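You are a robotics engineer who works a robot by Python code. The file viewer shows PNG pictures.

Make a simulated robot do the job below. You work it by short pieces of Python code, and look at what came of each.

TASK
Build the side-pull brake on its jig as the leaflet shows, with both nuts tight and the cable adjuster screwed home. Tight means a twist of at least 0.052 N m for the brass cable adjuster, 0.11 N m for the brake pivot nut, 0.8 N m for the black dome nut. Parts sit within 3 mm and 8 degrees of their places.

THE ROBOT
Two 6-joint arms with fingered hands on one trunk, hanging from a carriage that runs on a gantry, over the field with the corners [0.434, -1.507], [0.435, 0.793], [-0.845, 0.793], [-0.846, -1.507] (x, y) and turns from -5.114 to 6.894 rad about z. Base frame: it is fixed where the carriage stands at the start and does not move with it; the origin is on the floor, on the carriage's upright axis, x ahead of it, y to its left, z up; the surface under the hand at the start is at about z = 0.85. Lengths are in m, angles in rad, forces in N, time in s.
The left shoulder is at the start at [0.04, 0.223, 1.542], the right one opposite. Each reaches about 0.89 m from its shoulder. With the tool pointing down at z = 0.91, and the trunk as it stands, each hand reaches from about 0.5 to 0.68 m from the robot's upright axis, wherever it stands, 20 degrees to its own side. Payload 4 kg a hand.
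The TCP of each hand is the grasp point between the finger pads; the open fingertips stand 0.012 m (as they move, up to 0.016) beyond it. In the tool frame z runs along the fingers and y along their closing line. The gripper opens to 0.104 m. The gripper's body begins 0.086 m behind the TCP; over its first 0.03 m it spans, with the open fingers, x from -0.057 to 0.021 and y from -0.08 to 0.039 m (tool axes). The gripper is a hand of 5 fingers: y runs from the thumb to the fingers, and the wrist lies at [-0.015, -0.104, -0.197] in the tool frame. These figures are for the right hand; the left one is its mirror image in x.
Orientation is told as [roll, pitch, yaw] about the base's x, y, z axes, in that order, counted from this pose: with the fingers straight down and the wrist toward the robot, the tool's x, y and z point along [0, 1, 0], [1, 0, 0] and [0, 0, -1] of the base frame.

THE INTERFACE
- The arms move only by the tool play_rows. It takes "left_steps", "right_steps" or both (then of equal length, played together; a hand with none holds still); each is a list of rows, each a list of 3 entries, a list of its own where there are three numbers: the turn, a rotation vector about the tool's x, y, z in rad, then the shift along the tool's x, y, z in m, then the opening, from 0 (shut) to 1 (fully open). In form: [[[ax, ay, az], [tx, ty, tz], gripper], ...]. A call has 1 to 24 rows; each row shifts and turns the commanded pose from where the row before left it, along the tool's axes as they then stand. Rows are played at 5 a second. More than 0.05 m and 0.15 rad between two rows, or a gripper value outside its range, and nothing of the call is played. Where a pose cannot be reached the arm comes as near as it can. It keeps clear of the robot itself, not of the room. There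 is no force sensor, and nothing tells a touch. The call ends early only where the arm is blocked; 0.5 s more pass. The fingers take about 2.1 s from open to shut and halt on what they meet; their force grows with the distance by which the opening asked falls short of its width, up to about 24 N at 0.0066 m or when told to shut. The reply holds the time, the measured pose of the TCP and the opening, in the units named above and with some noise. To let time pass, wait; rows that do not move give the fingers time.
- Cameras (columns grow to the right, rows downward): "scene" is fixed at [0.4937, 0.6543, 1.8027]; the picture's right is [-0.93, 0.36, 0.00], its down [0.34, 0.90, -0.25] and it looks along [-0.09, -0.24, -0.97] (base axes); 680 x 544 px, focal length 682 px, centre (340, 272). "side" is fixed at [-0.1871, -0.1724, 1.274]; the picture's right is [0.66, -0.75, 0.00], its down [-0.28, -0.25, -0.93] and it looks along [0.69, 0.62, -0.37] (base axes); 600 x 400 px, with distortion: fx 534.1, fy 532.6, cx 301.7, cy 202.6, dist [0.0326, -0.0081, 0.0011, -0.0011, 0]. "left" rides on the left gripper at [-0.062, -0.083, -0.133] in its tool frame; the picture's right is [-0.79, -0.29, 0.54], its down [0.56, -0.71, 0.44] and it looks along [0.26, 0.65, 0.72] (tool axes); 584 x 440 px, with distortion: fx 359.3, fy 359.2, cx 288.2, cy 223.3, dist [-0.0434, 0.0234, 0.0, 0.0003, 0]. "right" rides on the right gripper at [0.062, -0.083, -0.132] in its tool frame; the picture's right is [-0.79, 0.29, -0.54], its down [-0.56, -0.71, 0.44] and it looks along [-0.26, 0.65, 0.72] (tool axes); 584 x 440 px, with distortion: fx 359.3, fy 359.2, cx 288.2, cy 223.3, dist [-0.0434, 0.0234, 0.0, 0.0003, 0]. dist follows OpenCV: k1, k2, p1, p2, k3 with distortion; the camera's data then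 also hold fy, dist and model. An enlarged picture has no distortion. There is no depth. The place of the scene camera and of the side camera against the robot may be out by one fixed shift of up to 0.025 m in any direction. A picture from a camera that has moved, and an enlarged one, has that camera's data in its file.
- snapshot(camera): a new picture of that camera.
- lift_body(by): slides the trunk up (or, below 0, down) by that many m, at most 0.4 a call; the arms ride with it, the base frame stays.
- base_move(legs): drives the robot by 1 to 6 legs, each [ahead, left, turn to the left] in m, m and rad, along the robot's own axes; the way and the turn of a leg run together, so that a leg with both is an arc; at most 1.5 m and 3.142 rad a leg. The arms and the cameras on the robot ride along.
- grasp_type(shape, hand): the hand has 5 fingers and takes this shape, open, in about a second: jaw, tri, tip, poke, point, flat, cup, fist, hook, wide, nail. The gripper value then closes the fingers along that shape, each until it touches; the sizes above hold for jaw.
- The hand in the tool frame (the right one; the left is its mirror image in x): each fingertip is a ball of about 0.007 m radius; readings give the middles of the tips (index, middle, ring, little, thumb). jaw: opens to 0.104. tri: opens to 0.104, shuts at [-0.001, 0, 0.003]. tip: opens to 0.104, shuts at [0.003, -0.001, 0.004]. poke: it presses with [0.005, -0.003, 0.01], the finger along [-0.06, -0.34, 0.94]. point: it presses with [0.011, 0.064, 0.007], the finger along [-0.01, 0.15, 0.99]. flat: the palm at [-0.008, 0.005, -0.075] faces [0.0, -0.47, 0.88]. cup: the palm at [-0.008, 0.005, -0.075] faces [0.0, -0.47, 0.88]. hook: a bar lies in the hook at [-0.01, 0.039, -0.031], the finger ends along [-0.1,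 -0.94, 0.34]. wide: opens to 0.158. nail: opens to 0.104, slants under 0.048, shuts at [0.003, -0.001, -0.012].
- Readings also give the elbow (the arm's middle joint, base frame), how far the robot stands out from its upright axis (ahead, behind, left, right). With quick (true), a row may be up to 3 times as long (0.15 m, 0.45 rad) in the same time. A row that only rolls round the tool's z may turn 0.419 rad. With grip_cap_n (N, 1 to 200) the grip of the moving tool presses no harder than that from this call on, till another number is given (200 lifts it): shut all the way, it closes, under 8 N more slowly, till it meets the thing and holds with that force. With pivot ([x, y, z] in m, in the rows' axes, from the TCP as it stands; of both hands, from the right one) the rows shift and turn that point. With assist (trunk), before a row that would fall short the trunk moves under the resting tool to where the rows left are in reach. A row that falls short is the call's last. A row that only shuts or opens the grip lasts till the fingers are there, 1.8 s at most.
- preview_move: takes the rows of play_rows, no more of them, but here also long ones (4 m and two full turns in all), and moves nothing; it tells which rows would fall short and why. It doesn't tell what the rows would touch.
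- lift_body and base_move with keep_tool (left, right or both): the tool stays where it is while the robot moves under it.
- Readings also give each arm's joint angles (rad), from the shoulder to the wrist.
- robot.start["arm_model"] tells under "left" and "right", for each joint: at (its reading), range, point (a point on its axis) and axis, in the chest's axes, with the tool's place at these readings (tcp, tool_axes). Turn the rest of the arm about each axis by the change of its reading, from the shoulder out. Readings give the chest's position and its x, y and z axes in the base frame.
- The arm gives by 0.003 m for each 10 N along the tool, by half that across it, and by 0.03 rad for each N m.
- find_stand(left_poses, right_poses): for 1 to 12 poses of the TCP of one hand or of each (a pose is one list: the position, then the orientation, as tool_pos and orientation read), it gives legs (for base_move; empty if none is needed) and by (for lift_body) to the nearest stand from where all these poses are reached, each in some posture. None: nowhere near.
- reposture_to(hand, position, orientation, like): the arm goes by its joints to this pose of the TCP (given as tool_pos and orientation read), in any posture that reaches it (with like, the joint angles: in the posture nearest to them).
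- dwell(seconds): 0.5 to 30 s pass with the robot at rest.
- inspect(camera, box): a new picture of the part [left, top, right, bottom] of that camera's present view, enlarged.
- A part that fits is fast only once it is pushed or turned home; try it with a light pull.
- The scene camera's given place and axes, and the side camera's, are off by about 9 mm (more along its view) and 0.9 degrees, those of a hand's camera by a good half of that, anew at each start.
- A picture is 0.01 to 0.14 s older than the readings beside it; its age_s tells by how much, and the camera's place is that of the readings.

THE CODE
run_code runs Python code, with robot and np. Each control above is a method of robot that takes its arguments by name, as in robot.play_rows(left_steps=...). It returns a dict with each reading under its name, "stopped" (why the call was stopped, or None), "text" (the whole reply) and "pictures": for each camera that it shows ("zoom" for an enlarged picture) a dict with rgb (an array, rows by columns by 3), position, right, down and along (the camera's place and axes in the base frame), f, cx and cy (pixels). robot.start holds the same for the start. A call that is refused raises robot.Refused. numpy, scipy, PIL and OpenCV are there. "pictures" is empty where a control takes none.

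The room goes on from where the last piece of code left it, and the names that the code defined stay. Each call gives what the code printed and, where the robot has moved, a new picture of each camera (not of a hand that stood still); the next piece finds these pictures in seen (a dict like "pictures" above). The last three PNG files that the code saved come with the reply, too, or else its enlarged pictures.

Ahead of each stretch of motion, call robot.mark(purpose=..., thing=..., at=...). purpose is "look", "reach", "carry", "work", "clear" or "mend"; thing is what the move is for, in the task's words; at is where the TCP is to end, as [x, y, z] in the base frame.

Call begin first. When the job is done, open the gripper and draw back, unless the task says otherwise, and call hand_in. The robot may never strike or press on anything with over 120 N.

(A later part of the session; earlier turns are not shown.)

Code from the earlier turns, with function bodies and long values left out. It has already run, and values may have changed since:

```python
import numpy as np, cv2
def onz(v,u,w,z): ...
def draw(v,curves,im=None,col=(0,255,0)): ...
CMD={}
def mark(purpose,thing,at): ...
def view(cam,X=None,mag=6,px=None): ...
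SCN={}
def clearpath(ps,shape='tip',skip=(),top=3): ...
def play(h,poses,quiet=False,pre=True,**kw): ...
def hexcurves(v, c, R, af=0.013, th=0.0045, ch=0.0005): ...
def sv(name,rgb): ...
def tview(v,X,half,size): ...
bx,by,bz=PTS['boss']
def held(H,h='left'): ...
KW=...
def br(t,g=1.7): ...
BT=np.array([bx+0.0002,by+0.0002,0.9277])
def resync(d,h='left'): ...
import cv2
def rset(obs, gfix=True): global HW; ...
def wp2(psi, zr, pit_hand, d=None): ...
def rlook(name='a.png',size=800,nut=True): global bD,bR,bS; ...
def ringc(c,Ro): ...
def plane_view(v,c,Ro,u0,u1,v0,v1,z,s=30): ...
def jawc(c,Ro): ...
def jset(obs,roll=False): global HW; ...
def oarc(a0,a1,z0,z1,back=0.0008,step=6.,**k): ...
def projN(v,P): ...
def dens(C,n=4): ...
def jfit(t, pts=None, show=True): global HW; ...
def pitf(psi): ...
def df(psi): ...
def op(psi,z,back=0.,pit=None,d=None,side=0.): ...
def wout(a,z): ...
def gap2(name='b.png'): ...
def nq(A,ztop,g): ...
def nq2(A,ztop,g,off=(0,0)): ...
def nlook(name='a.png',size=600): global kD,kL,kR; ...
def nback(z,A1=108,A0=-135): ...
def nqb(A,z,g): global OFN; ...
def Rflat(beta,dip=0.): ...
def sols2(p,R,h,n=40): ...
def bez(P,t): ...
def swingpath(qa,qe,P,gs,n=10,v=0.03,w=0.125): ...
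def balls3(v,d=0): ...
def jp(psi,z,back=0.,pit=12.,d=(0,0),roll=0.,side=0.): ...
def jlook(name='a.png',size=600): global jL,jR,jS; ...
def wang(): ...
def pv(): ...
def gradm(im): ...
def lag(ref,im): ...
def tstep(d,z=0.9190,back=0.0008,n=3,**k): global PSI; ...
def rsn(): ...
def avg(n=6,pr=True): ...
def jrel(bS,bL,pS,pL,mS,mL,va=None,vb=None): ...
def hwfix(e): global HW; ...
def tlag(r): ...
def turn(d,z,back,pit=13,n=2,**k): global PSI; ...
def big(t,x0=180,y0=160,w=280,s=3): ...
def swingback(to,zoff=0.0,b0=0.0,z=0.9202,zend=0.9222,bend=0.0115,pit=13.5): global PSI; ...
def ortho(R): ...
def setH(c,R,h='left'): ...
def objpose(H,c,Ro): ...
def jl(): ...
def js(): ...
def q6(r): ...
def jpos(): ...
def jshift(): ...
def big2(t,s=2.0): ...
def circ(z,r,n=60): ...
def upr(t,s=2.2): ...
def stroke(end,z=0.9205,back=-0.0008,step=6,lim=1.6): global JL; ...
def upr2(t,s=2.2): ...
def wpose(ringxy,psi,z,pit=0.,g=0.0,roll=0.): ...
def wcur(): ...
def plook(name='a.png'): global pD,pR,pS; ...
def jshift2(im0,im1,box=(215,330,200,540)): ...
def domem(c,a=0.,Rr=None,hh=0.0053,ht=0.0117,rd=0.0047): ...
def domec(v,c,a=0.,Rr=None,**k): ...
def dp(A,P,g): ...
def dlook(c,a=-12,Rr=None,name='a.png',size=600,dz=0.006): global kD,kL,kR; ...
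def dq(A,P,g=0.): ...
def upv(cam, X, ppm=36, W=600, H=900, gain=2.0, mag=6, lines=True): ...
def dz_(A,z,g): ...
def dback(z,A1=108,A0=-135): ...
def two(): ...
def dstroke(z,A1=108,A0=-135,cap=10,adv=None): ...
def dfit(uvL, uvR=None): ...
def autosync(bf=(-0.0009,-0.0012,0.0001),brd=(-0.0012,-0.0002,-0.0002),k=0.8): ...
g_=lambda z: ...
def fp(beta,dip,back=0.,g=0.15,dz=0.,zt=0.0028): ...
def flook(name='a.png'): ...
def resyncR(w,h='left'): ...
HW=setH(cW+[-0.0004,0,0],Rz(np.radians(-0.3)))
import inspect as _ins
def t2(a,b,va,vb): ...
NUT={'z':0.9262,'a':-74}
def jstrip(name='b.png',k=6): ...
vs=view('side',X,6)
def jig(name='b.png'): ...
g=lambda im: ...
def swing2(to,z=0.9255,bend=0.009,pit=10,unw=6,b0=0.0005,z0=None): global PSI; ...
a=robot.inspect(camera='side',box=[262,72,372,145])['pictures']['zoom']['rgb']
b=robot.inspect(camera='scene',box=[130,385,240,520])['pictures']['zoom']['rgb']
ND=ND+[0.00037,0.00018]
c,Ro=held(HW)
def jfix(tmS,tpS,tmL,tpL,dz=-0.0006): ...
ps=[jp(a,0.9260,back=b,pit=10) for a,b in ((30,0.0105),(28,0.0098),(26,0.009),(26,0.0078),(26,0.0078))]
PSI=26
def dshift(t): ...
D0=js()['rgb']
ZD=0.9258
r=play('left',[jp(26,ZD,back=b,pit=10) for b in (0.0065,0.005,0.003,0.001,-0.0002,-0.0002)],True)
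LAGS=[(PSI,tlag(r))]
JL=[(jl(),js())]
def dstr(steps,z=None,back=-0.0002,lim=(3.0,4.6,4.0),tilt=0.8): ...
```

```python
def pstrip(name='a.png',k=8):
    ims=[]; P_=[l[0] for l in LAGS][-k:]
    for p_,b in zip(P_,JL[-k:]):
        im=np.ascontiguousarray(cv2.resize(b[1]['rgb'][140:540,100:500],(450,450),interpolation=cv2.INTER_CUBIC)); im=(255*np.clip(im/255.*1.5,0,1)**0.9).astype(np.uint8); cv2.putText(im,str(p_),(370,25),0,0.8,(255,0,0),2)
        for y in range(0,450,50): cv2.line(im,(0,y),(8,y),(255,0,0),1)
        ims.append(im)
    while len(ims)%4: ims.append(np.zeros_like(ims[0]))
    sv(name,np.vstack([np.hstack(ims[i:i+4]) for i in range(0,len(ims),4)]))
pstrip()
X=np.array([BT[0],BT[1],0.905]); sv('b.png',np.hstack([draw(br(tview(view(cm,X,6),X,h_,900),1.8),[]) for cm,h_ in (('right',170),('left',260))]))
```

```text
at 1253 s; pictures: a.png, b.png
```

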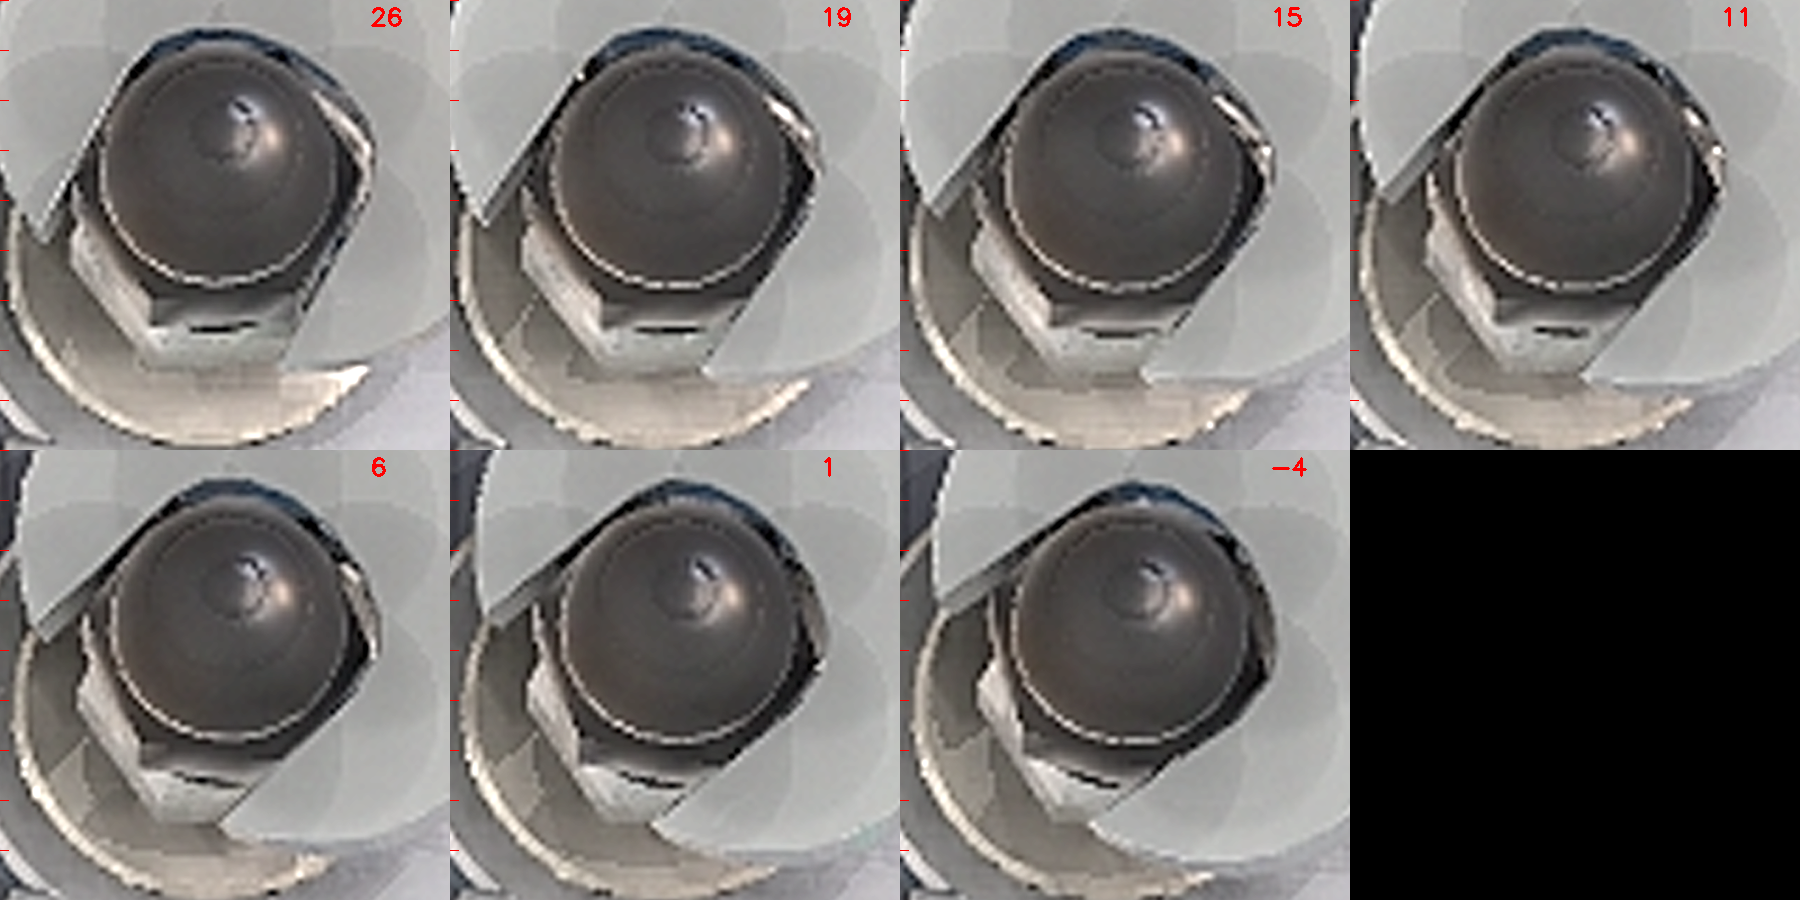

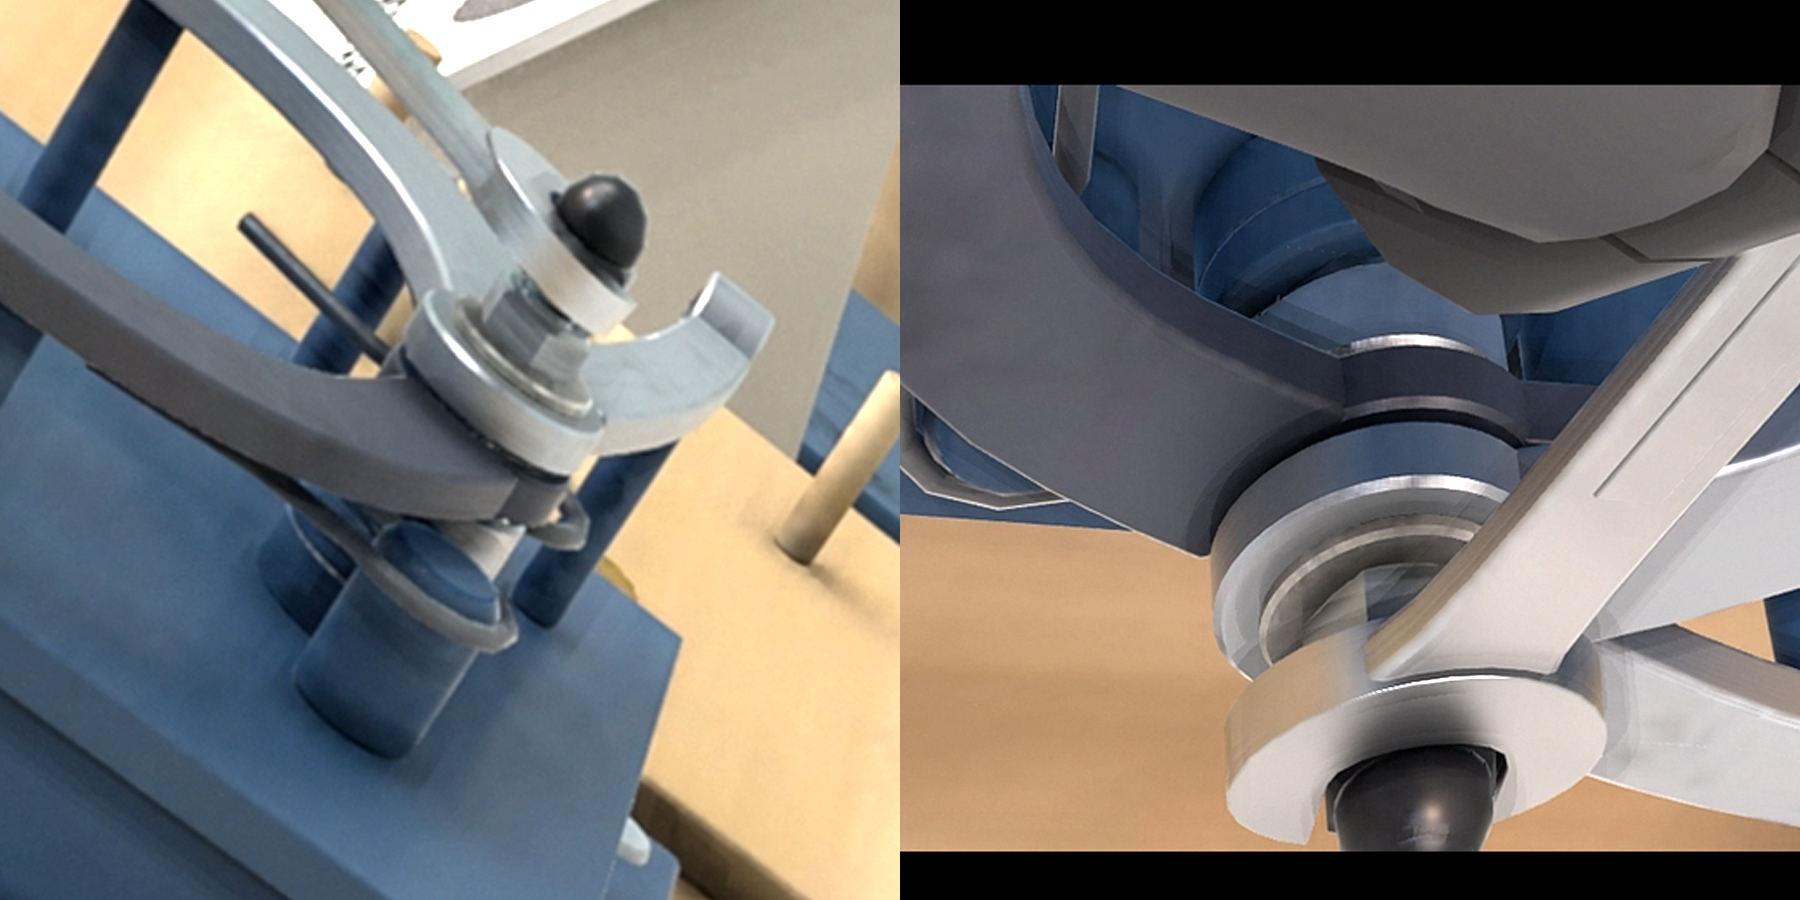

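```python
dstr((4,4,4,4,3),back=0.0003,lim=(3.6,5.0,4.2),tilt=0.85)
jlook('a.png'); pstrip('b.png')
```

```text
psi -8 lag fk,read | in, z [ 2.1  2.9 -1.7  1.4]
    (3.01, 0.35, 0.77) dome [-0.3   0.57  0.83]
psi -12 lag fk,read | in, z [ 1.5  2.7 -1.8  1.1]
    (2.19, 0.27, 0.8) dome [-0.28  0.52  0.81]
psi -16 lag fk,read | in, z [ 0.5  1.9 -1.5  0.8]
    (1.56, 0.59, 0.82) dome [-0.32  0.4   0.83]
psi -20 lag fk,read | in, z [ 0.2  2.2 -1.7  1. ]
    (1.48, 0.2, 0.81) dome [-0.32  0.4   0.84]
psi -23 lag fk,read | in, z [ 1.1  3.1 -1.3  0.3]
    (1.48, 0.51, 0.79) dome [-0.3   0.34  0.83]
at 1258 s; pictures: scene, left, side, a.png, b.png
```

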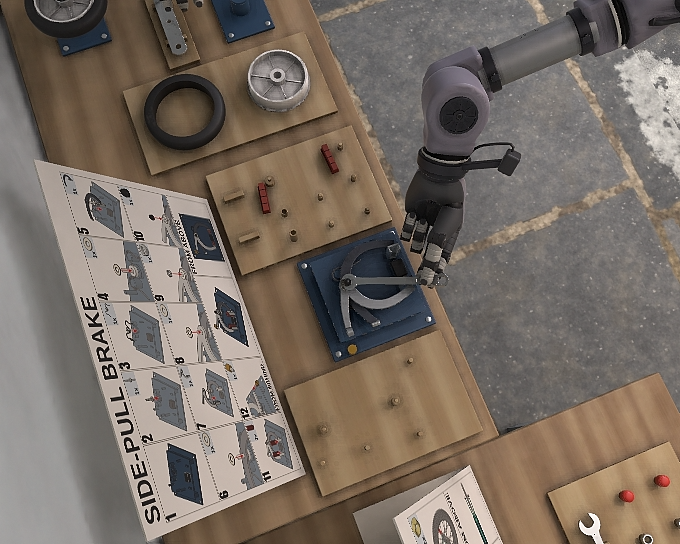

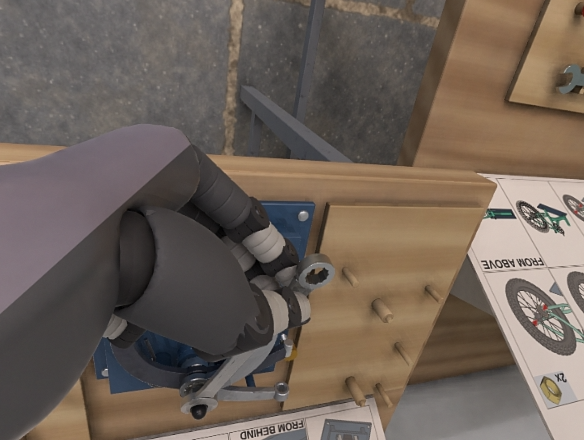

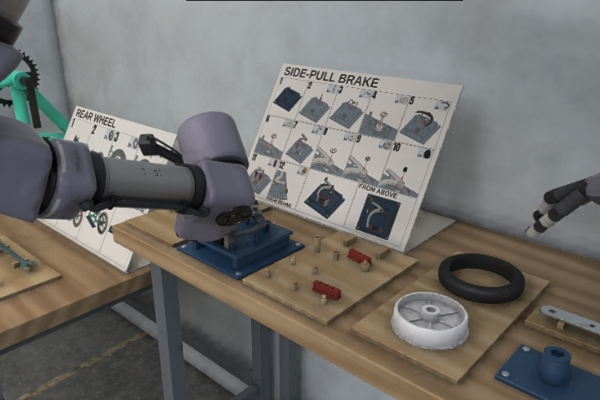

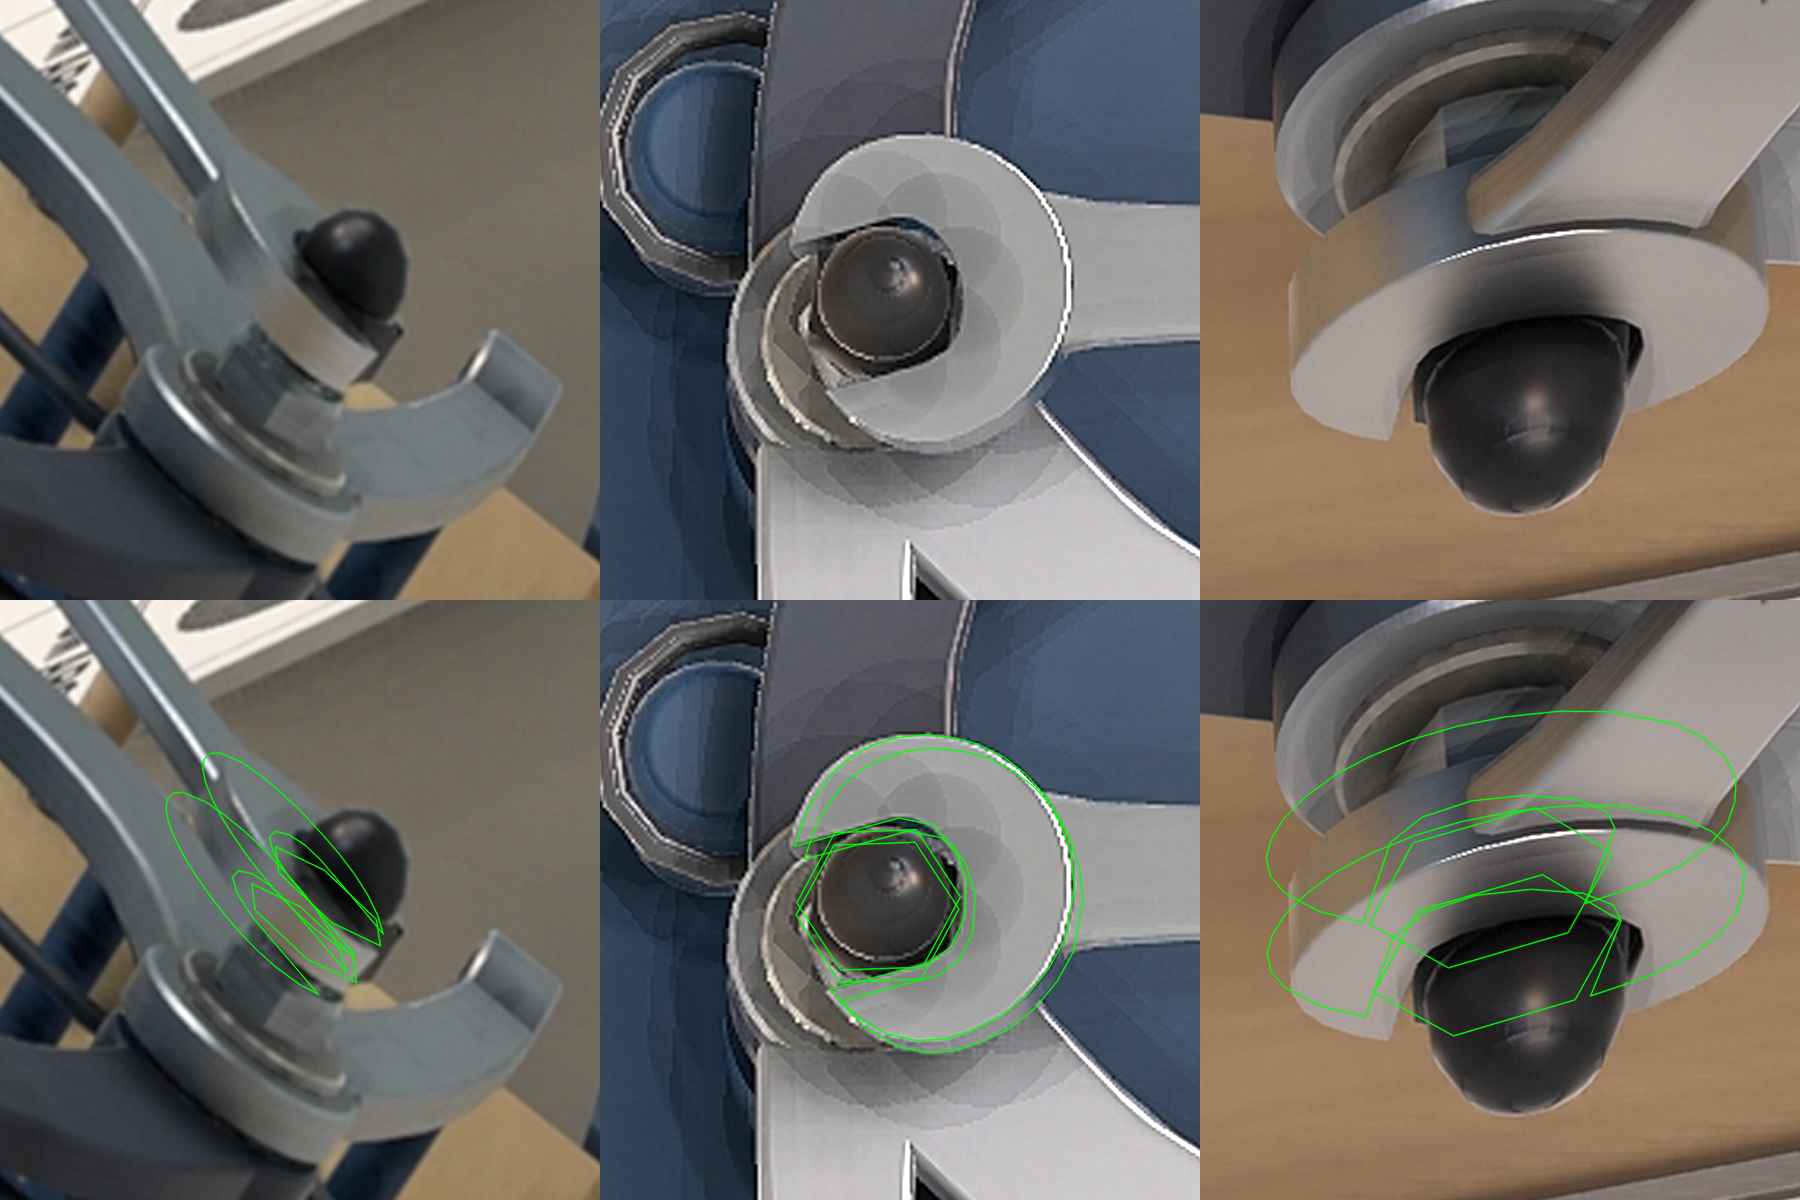

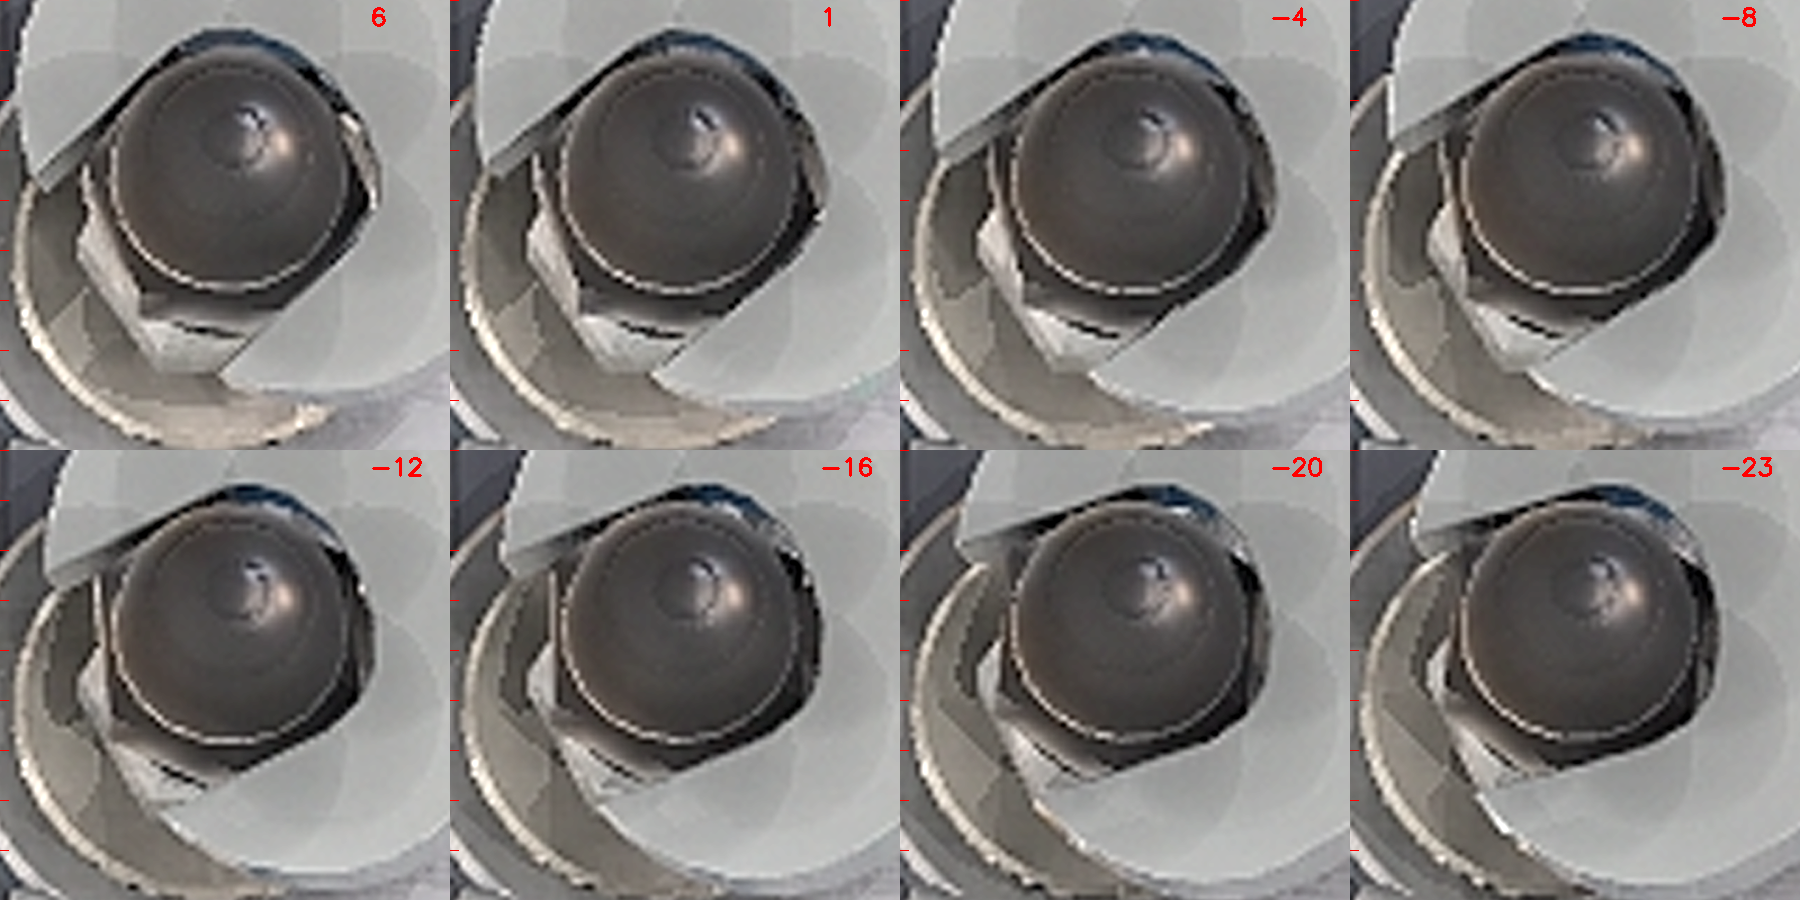

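```python
for d in (-1.5,-1.5,-2,-2,-2):
    L=turn(d,ZD,0.0003,pit=10,n=1); s=jshift(); JL.append((jl(),js())); print('   ',s,'dome',dshift(JL[-1][1]))
jlook('a.png'); pstrip('b.png')
```

```text
psi -21.5 lag fk,read | in, z [-0.   0.4 -1.5  0.2]
    (1.72, 1.05, 0.76) dome [-0.3   0.34  0.81]
psi -20.0 lag fk,read | in, z [ 0.1  1.6 -1.9 -0.2]
    (2.03, 1.6, 0.73) dome [-0.21  0.31  0.81]
psi -18.0 lag fk,read | in, z [-0.1  1.1 -1.3  0.8]
    (1.17, 0.82, 0.78) dome [-0.25  0.33  0.85]
psi -16.0 lag fk,read | in, z [ 0.7  1.5 -2.1 -0.6]
    (1.48, 0.7, 0.79) dome [-0.25  0.33  0.84]
psi -14.0 lag fk,read | in, z [ 0.4  1.6 -2.1 -0.1]
    (1.37, 0.74, 0.79) dome [-0.25  0.33  0.84]
at 1261 s; pictures: scene, left, side, a.png, b.png
```

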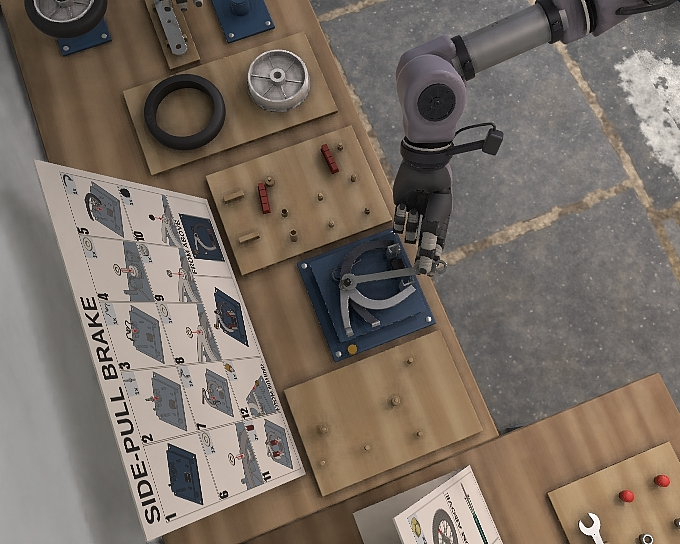

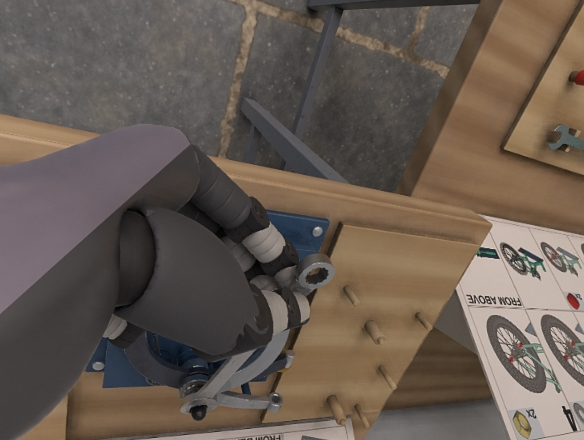

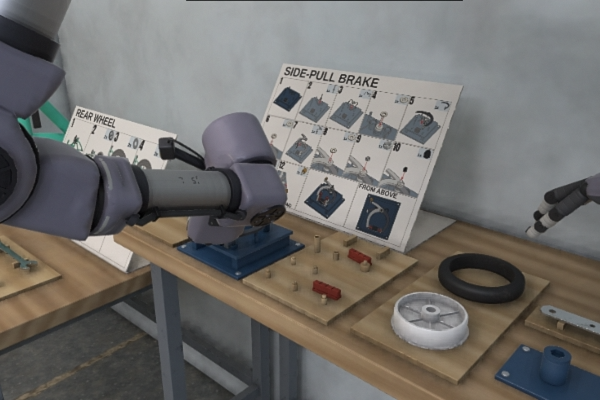

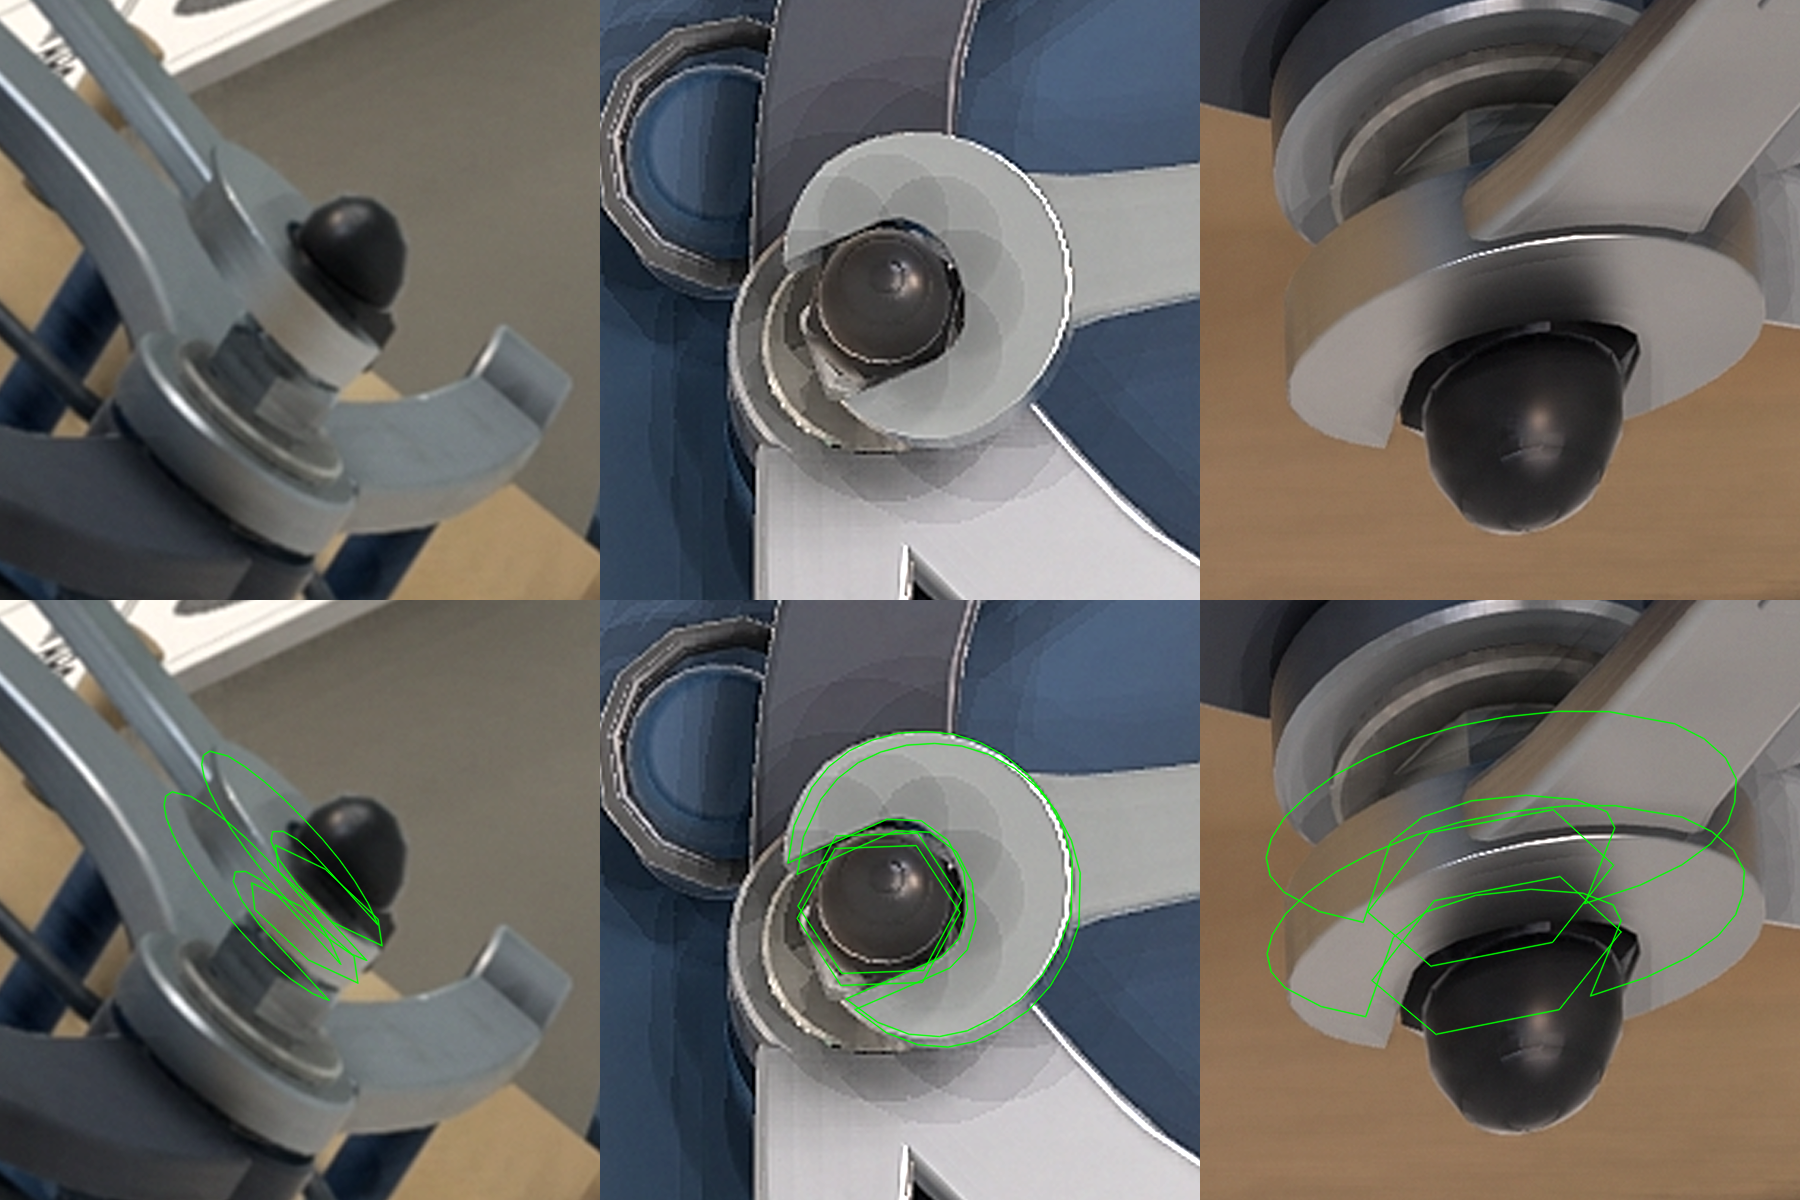

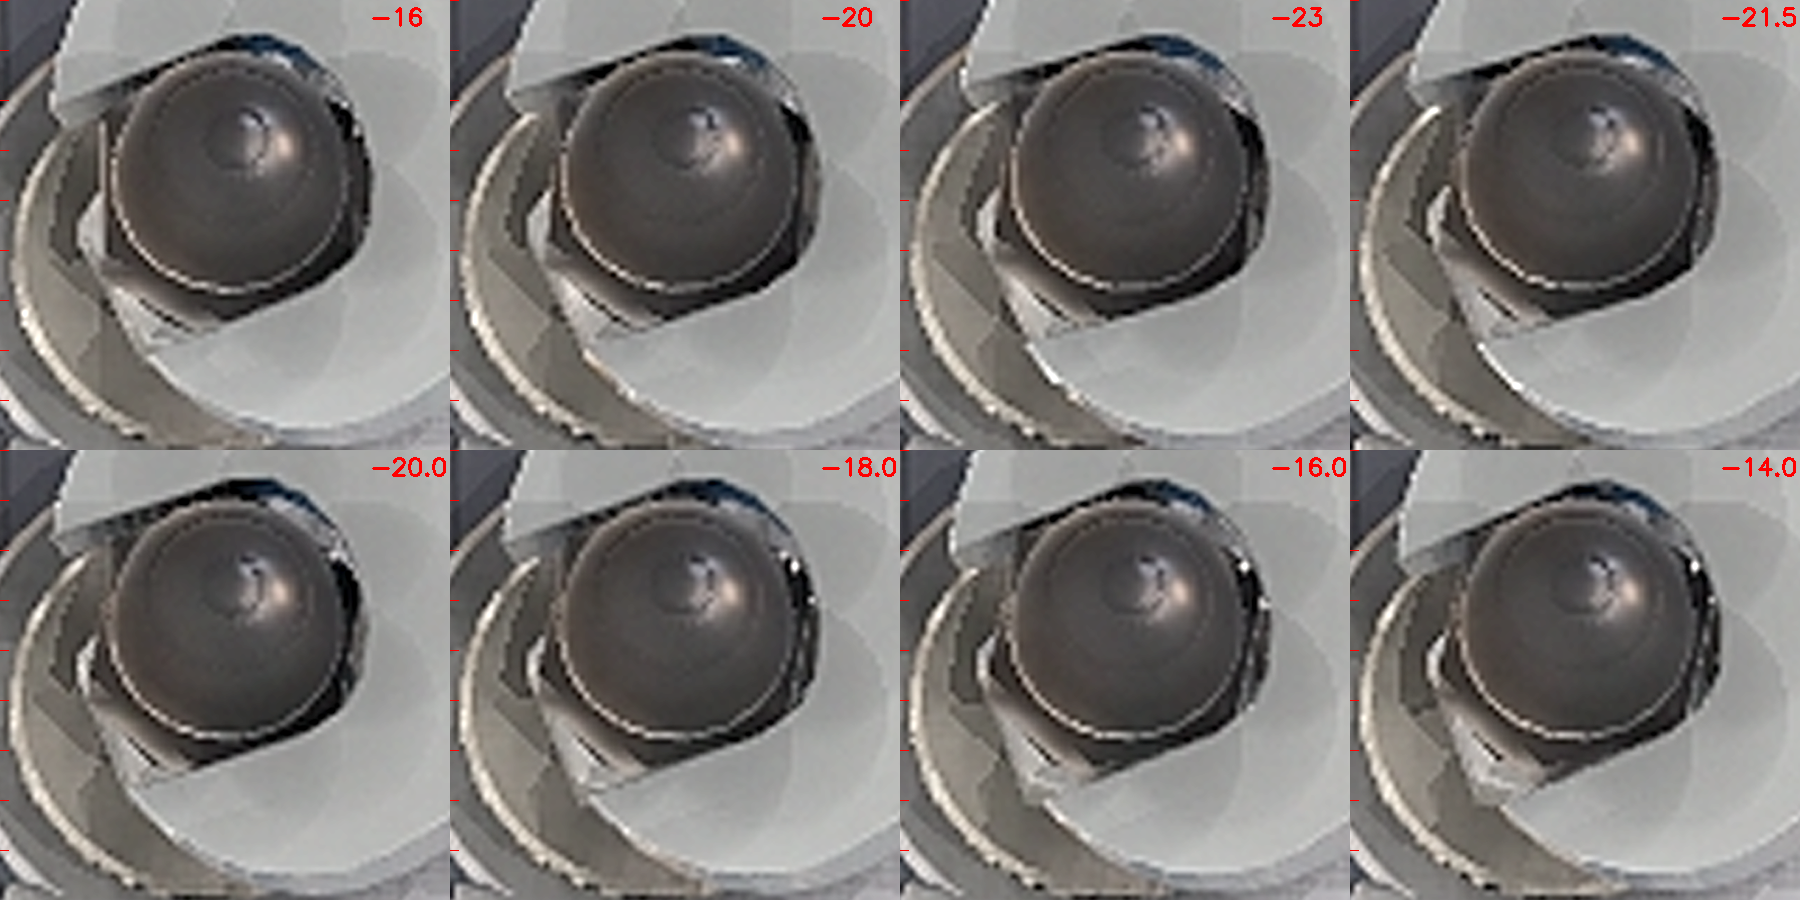

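```python
print(SCN['boss'],SCN['hub'],SCN['bolt'])
X=np.array([BT[0],BT[1],0.893])
vl=view('left',X,6); vs2=view('side',X,6)
G=lambda t,gn=2.5:dict(t,rgb=(255*np.clip(t['rgb']/255.*gn,0,1)**0.7).astype(np.uint8))
sv('a.png',np.hstack([draw(G(tview(vl,X,170,900)),[]),draw(G(tview(vs,X,55,900),1.8),[])]))
sv('b.png',draw(G(tview(vs2,X,100,700),1.8),[]))
```

```text
('cyl', np.float64(0.39474644355649335), np.float64(0.4627521387906265), 0.011, np.float64(0.8949958704792601)) ('cyl', np.float64(0.3947433014447891), np.float64(0.46238801725039974), 0.0103, 0.9155) ('cyl', np.float64(0.3947433014447891), np.float64(0.46238801725039974), 0.003, 0.928)
at 1261 s; pictures: a.png, b.png
```

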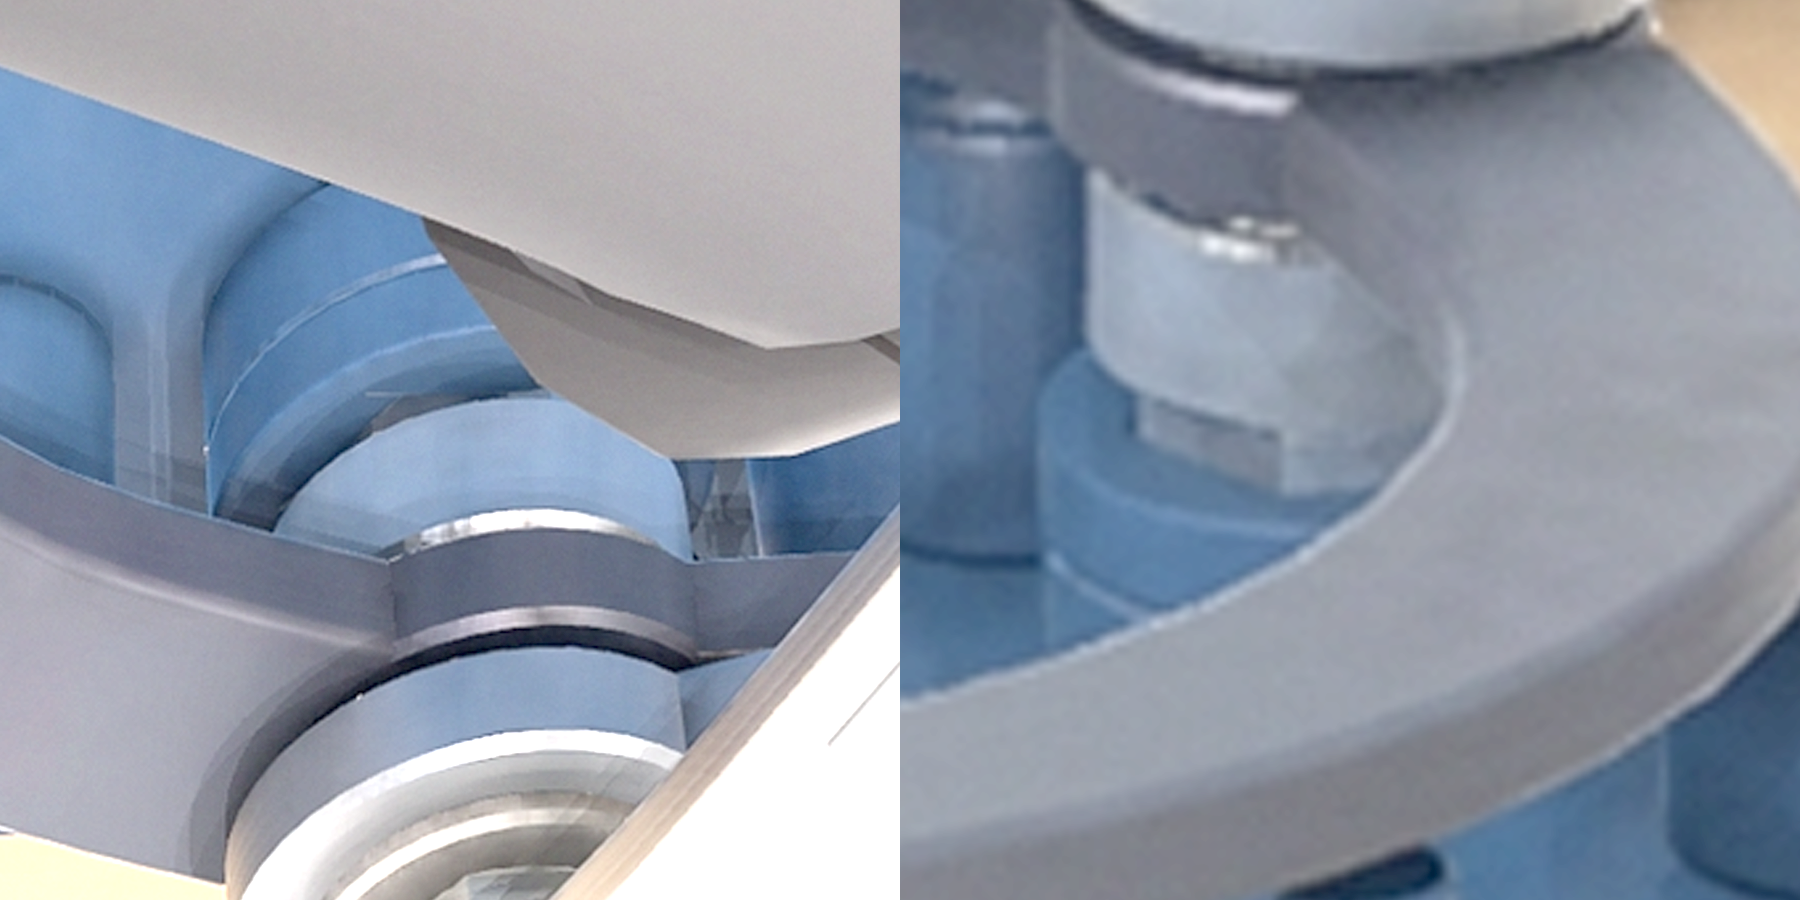

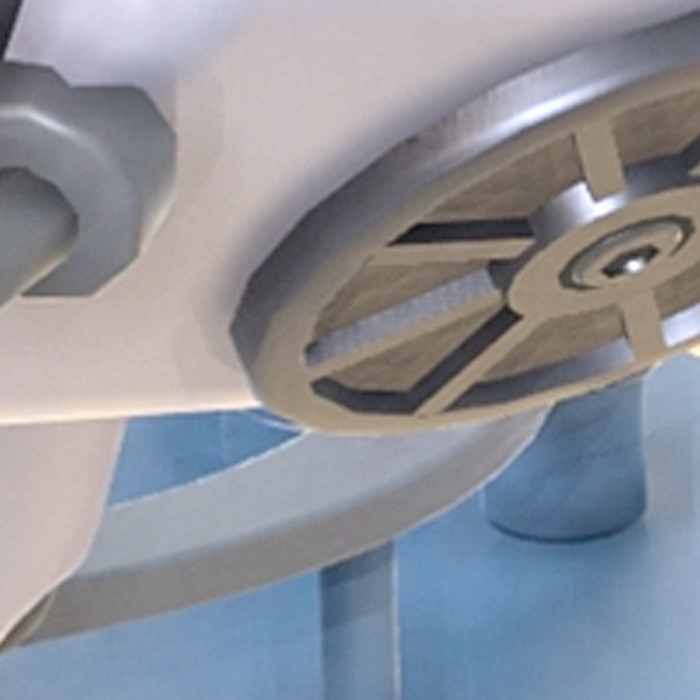

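```python
tl=tview(vl,X,170,900); ts=tview(vs,X,55,900)
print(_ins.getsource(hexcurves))
for z in (0.894,0.895,0.896):
    a=np.array(onz(tl,368,395,z)); b=np.array(onz(tl,455,393,z)); d=a[:2]-[bx,by]; print(z,np.hypot(*d).round(4),np.degrees(np.arctan2(d[1],d[0])).round(1),'flat dir',np.degrees(np.arctan2(*(b-a)[1::-1])).round(1))
for u,w in ((238,440),(383,493)):
    a=np.array(onz(ts,u,w,0.895)); d=a[:2]-[bx,by]; print('side',a.round(4),np.hypot(*d).round(4),np.degrees(np.arctan2(d[1],d[0])).round(1))
a=np.array(onz(ts,238,440,0.895)); b=np.array(onz(ts,383,493,0.895)); print(np.degrees(np.arctan2(*(b-a)[1::-1])))
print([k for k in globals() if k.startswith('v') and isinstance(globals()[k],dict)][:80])
import os; print(os.getcwd(), sorted(os.listdir('.'))[:40])
```

```text
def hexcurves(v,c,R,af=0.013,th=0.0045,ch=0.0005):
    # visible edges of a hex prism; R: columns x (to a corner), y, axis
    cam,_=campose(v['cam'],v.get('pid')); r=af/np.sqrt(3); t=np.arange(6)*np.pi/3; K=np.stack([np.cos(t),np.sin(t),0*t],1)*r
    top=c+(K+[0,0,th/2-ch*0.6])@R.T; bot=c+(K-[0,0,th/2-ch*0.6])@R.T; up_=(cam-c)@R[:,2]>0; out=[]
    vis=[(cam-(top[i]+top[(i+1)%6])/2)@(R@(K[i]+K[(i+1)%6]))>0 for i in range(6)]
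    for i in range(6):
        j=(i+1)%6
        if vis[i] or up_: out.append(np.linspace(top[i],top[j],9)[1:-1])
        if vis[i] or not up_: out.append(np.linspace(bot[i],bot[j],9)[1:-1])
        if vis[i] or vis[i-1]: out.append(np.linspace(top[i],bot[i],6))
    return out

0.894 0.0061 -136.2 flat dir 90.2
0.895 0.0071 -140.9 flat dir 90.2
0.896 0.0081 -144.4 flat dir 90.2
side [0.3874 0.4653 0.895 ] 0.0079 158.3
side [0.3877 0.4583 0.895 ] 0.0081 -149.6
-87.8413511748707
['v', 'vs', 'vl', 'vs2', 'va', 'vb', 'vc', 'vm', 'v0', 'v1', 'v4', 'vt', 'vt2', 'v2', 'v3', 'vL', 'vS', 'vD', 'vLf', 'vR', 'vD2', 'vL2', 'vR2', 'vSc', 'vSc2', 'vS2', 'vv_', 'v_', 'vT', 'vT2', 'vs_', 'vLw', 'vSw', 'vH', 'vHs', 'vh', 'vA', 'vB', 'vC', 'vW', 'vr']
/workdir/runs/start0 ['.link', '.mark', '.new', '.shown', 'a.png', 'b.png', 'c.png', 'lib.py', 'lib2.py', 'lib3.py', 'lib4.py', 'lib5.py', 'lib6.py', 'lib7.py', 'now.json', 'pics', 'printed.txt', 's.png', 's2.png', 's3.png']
at 1261 s; pictures: none, as the robot has not moved
```

```python
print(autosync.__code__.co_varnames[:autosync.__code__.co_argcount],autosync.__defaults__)
mark('work','black dome nut (next wrench stroke)',jp(46,0.9258,back=0.011,pit=10)[0])
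r=swing2(46,z=0.9258,bend=0.0115,unw=1.5,b0=0.001)
rs=[robot.snapshot(camera='right') for _ in range(10)]
d=np.mean([np.array(x['left_tool_pos']) for x in rs],0)-CMD['left'][0]; print('read-cmd',(d*1e3).round(1),np.std([np.array(x['left_tool_pos']) for x in rs],0)*1e3)
NUT['a']=-79-39
jlook('a.png')
```

```text
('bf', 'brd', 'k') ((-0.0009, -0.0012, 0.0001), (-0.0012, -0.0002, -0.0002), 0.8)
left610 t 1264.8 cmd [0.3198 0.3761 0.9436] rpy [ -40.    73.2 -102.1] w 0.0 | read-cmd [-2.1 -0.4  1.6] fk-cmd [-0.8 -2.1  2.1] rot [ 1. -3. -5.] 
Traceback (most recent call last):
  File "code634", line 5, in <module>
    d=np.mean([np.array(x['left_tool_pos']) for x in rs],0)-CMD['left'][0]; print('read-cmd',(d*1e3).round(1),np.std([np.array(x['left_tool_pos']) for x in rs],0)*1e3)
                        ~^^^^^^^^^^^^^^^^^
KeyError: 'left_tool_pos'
at 1265 s; pictures: scene, left, side
```

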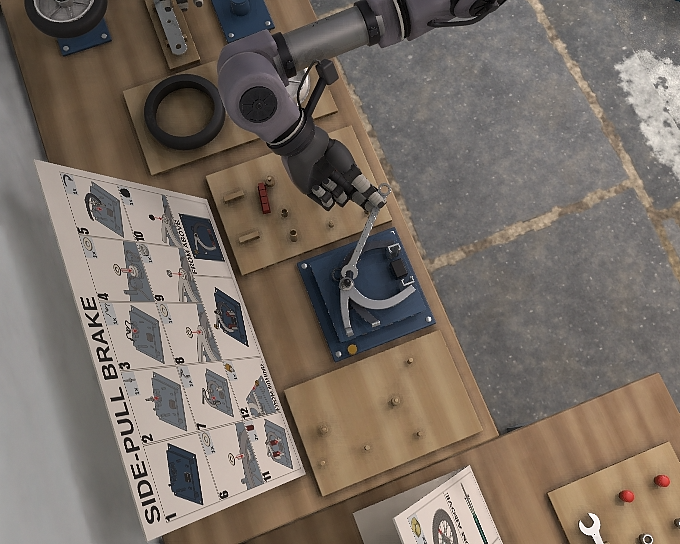

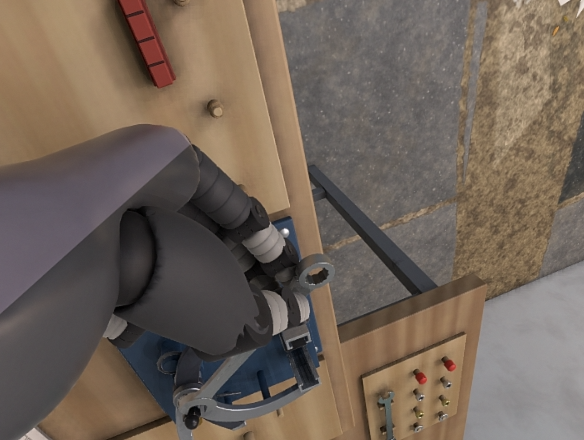

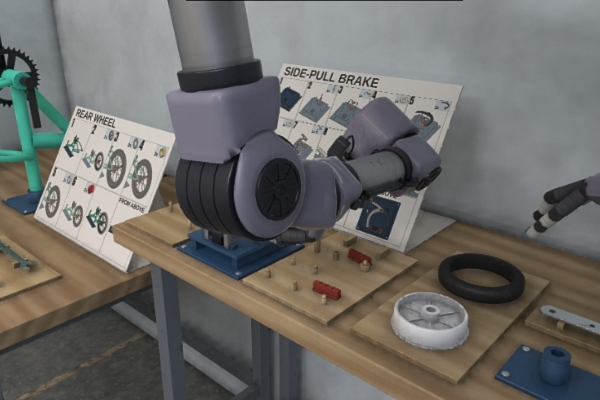

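```python
resync(np.array([-0.0015,-0.0006,0.0009]))
NUT['a']=-118
jlook('a.png')
Nc=np.array([BT[0]+ND[0],BT[1]+ND[1],0.923])
sv('b.png',np.hstack([draw(G(tview(view(cm,Nc,6),Nc,h_,800),gn),[]) for cm,h_,gn in (('scene',42,1.7),('side',45,2))]))
```

```text
at 1265 s; pictures: a.png, b.png
```

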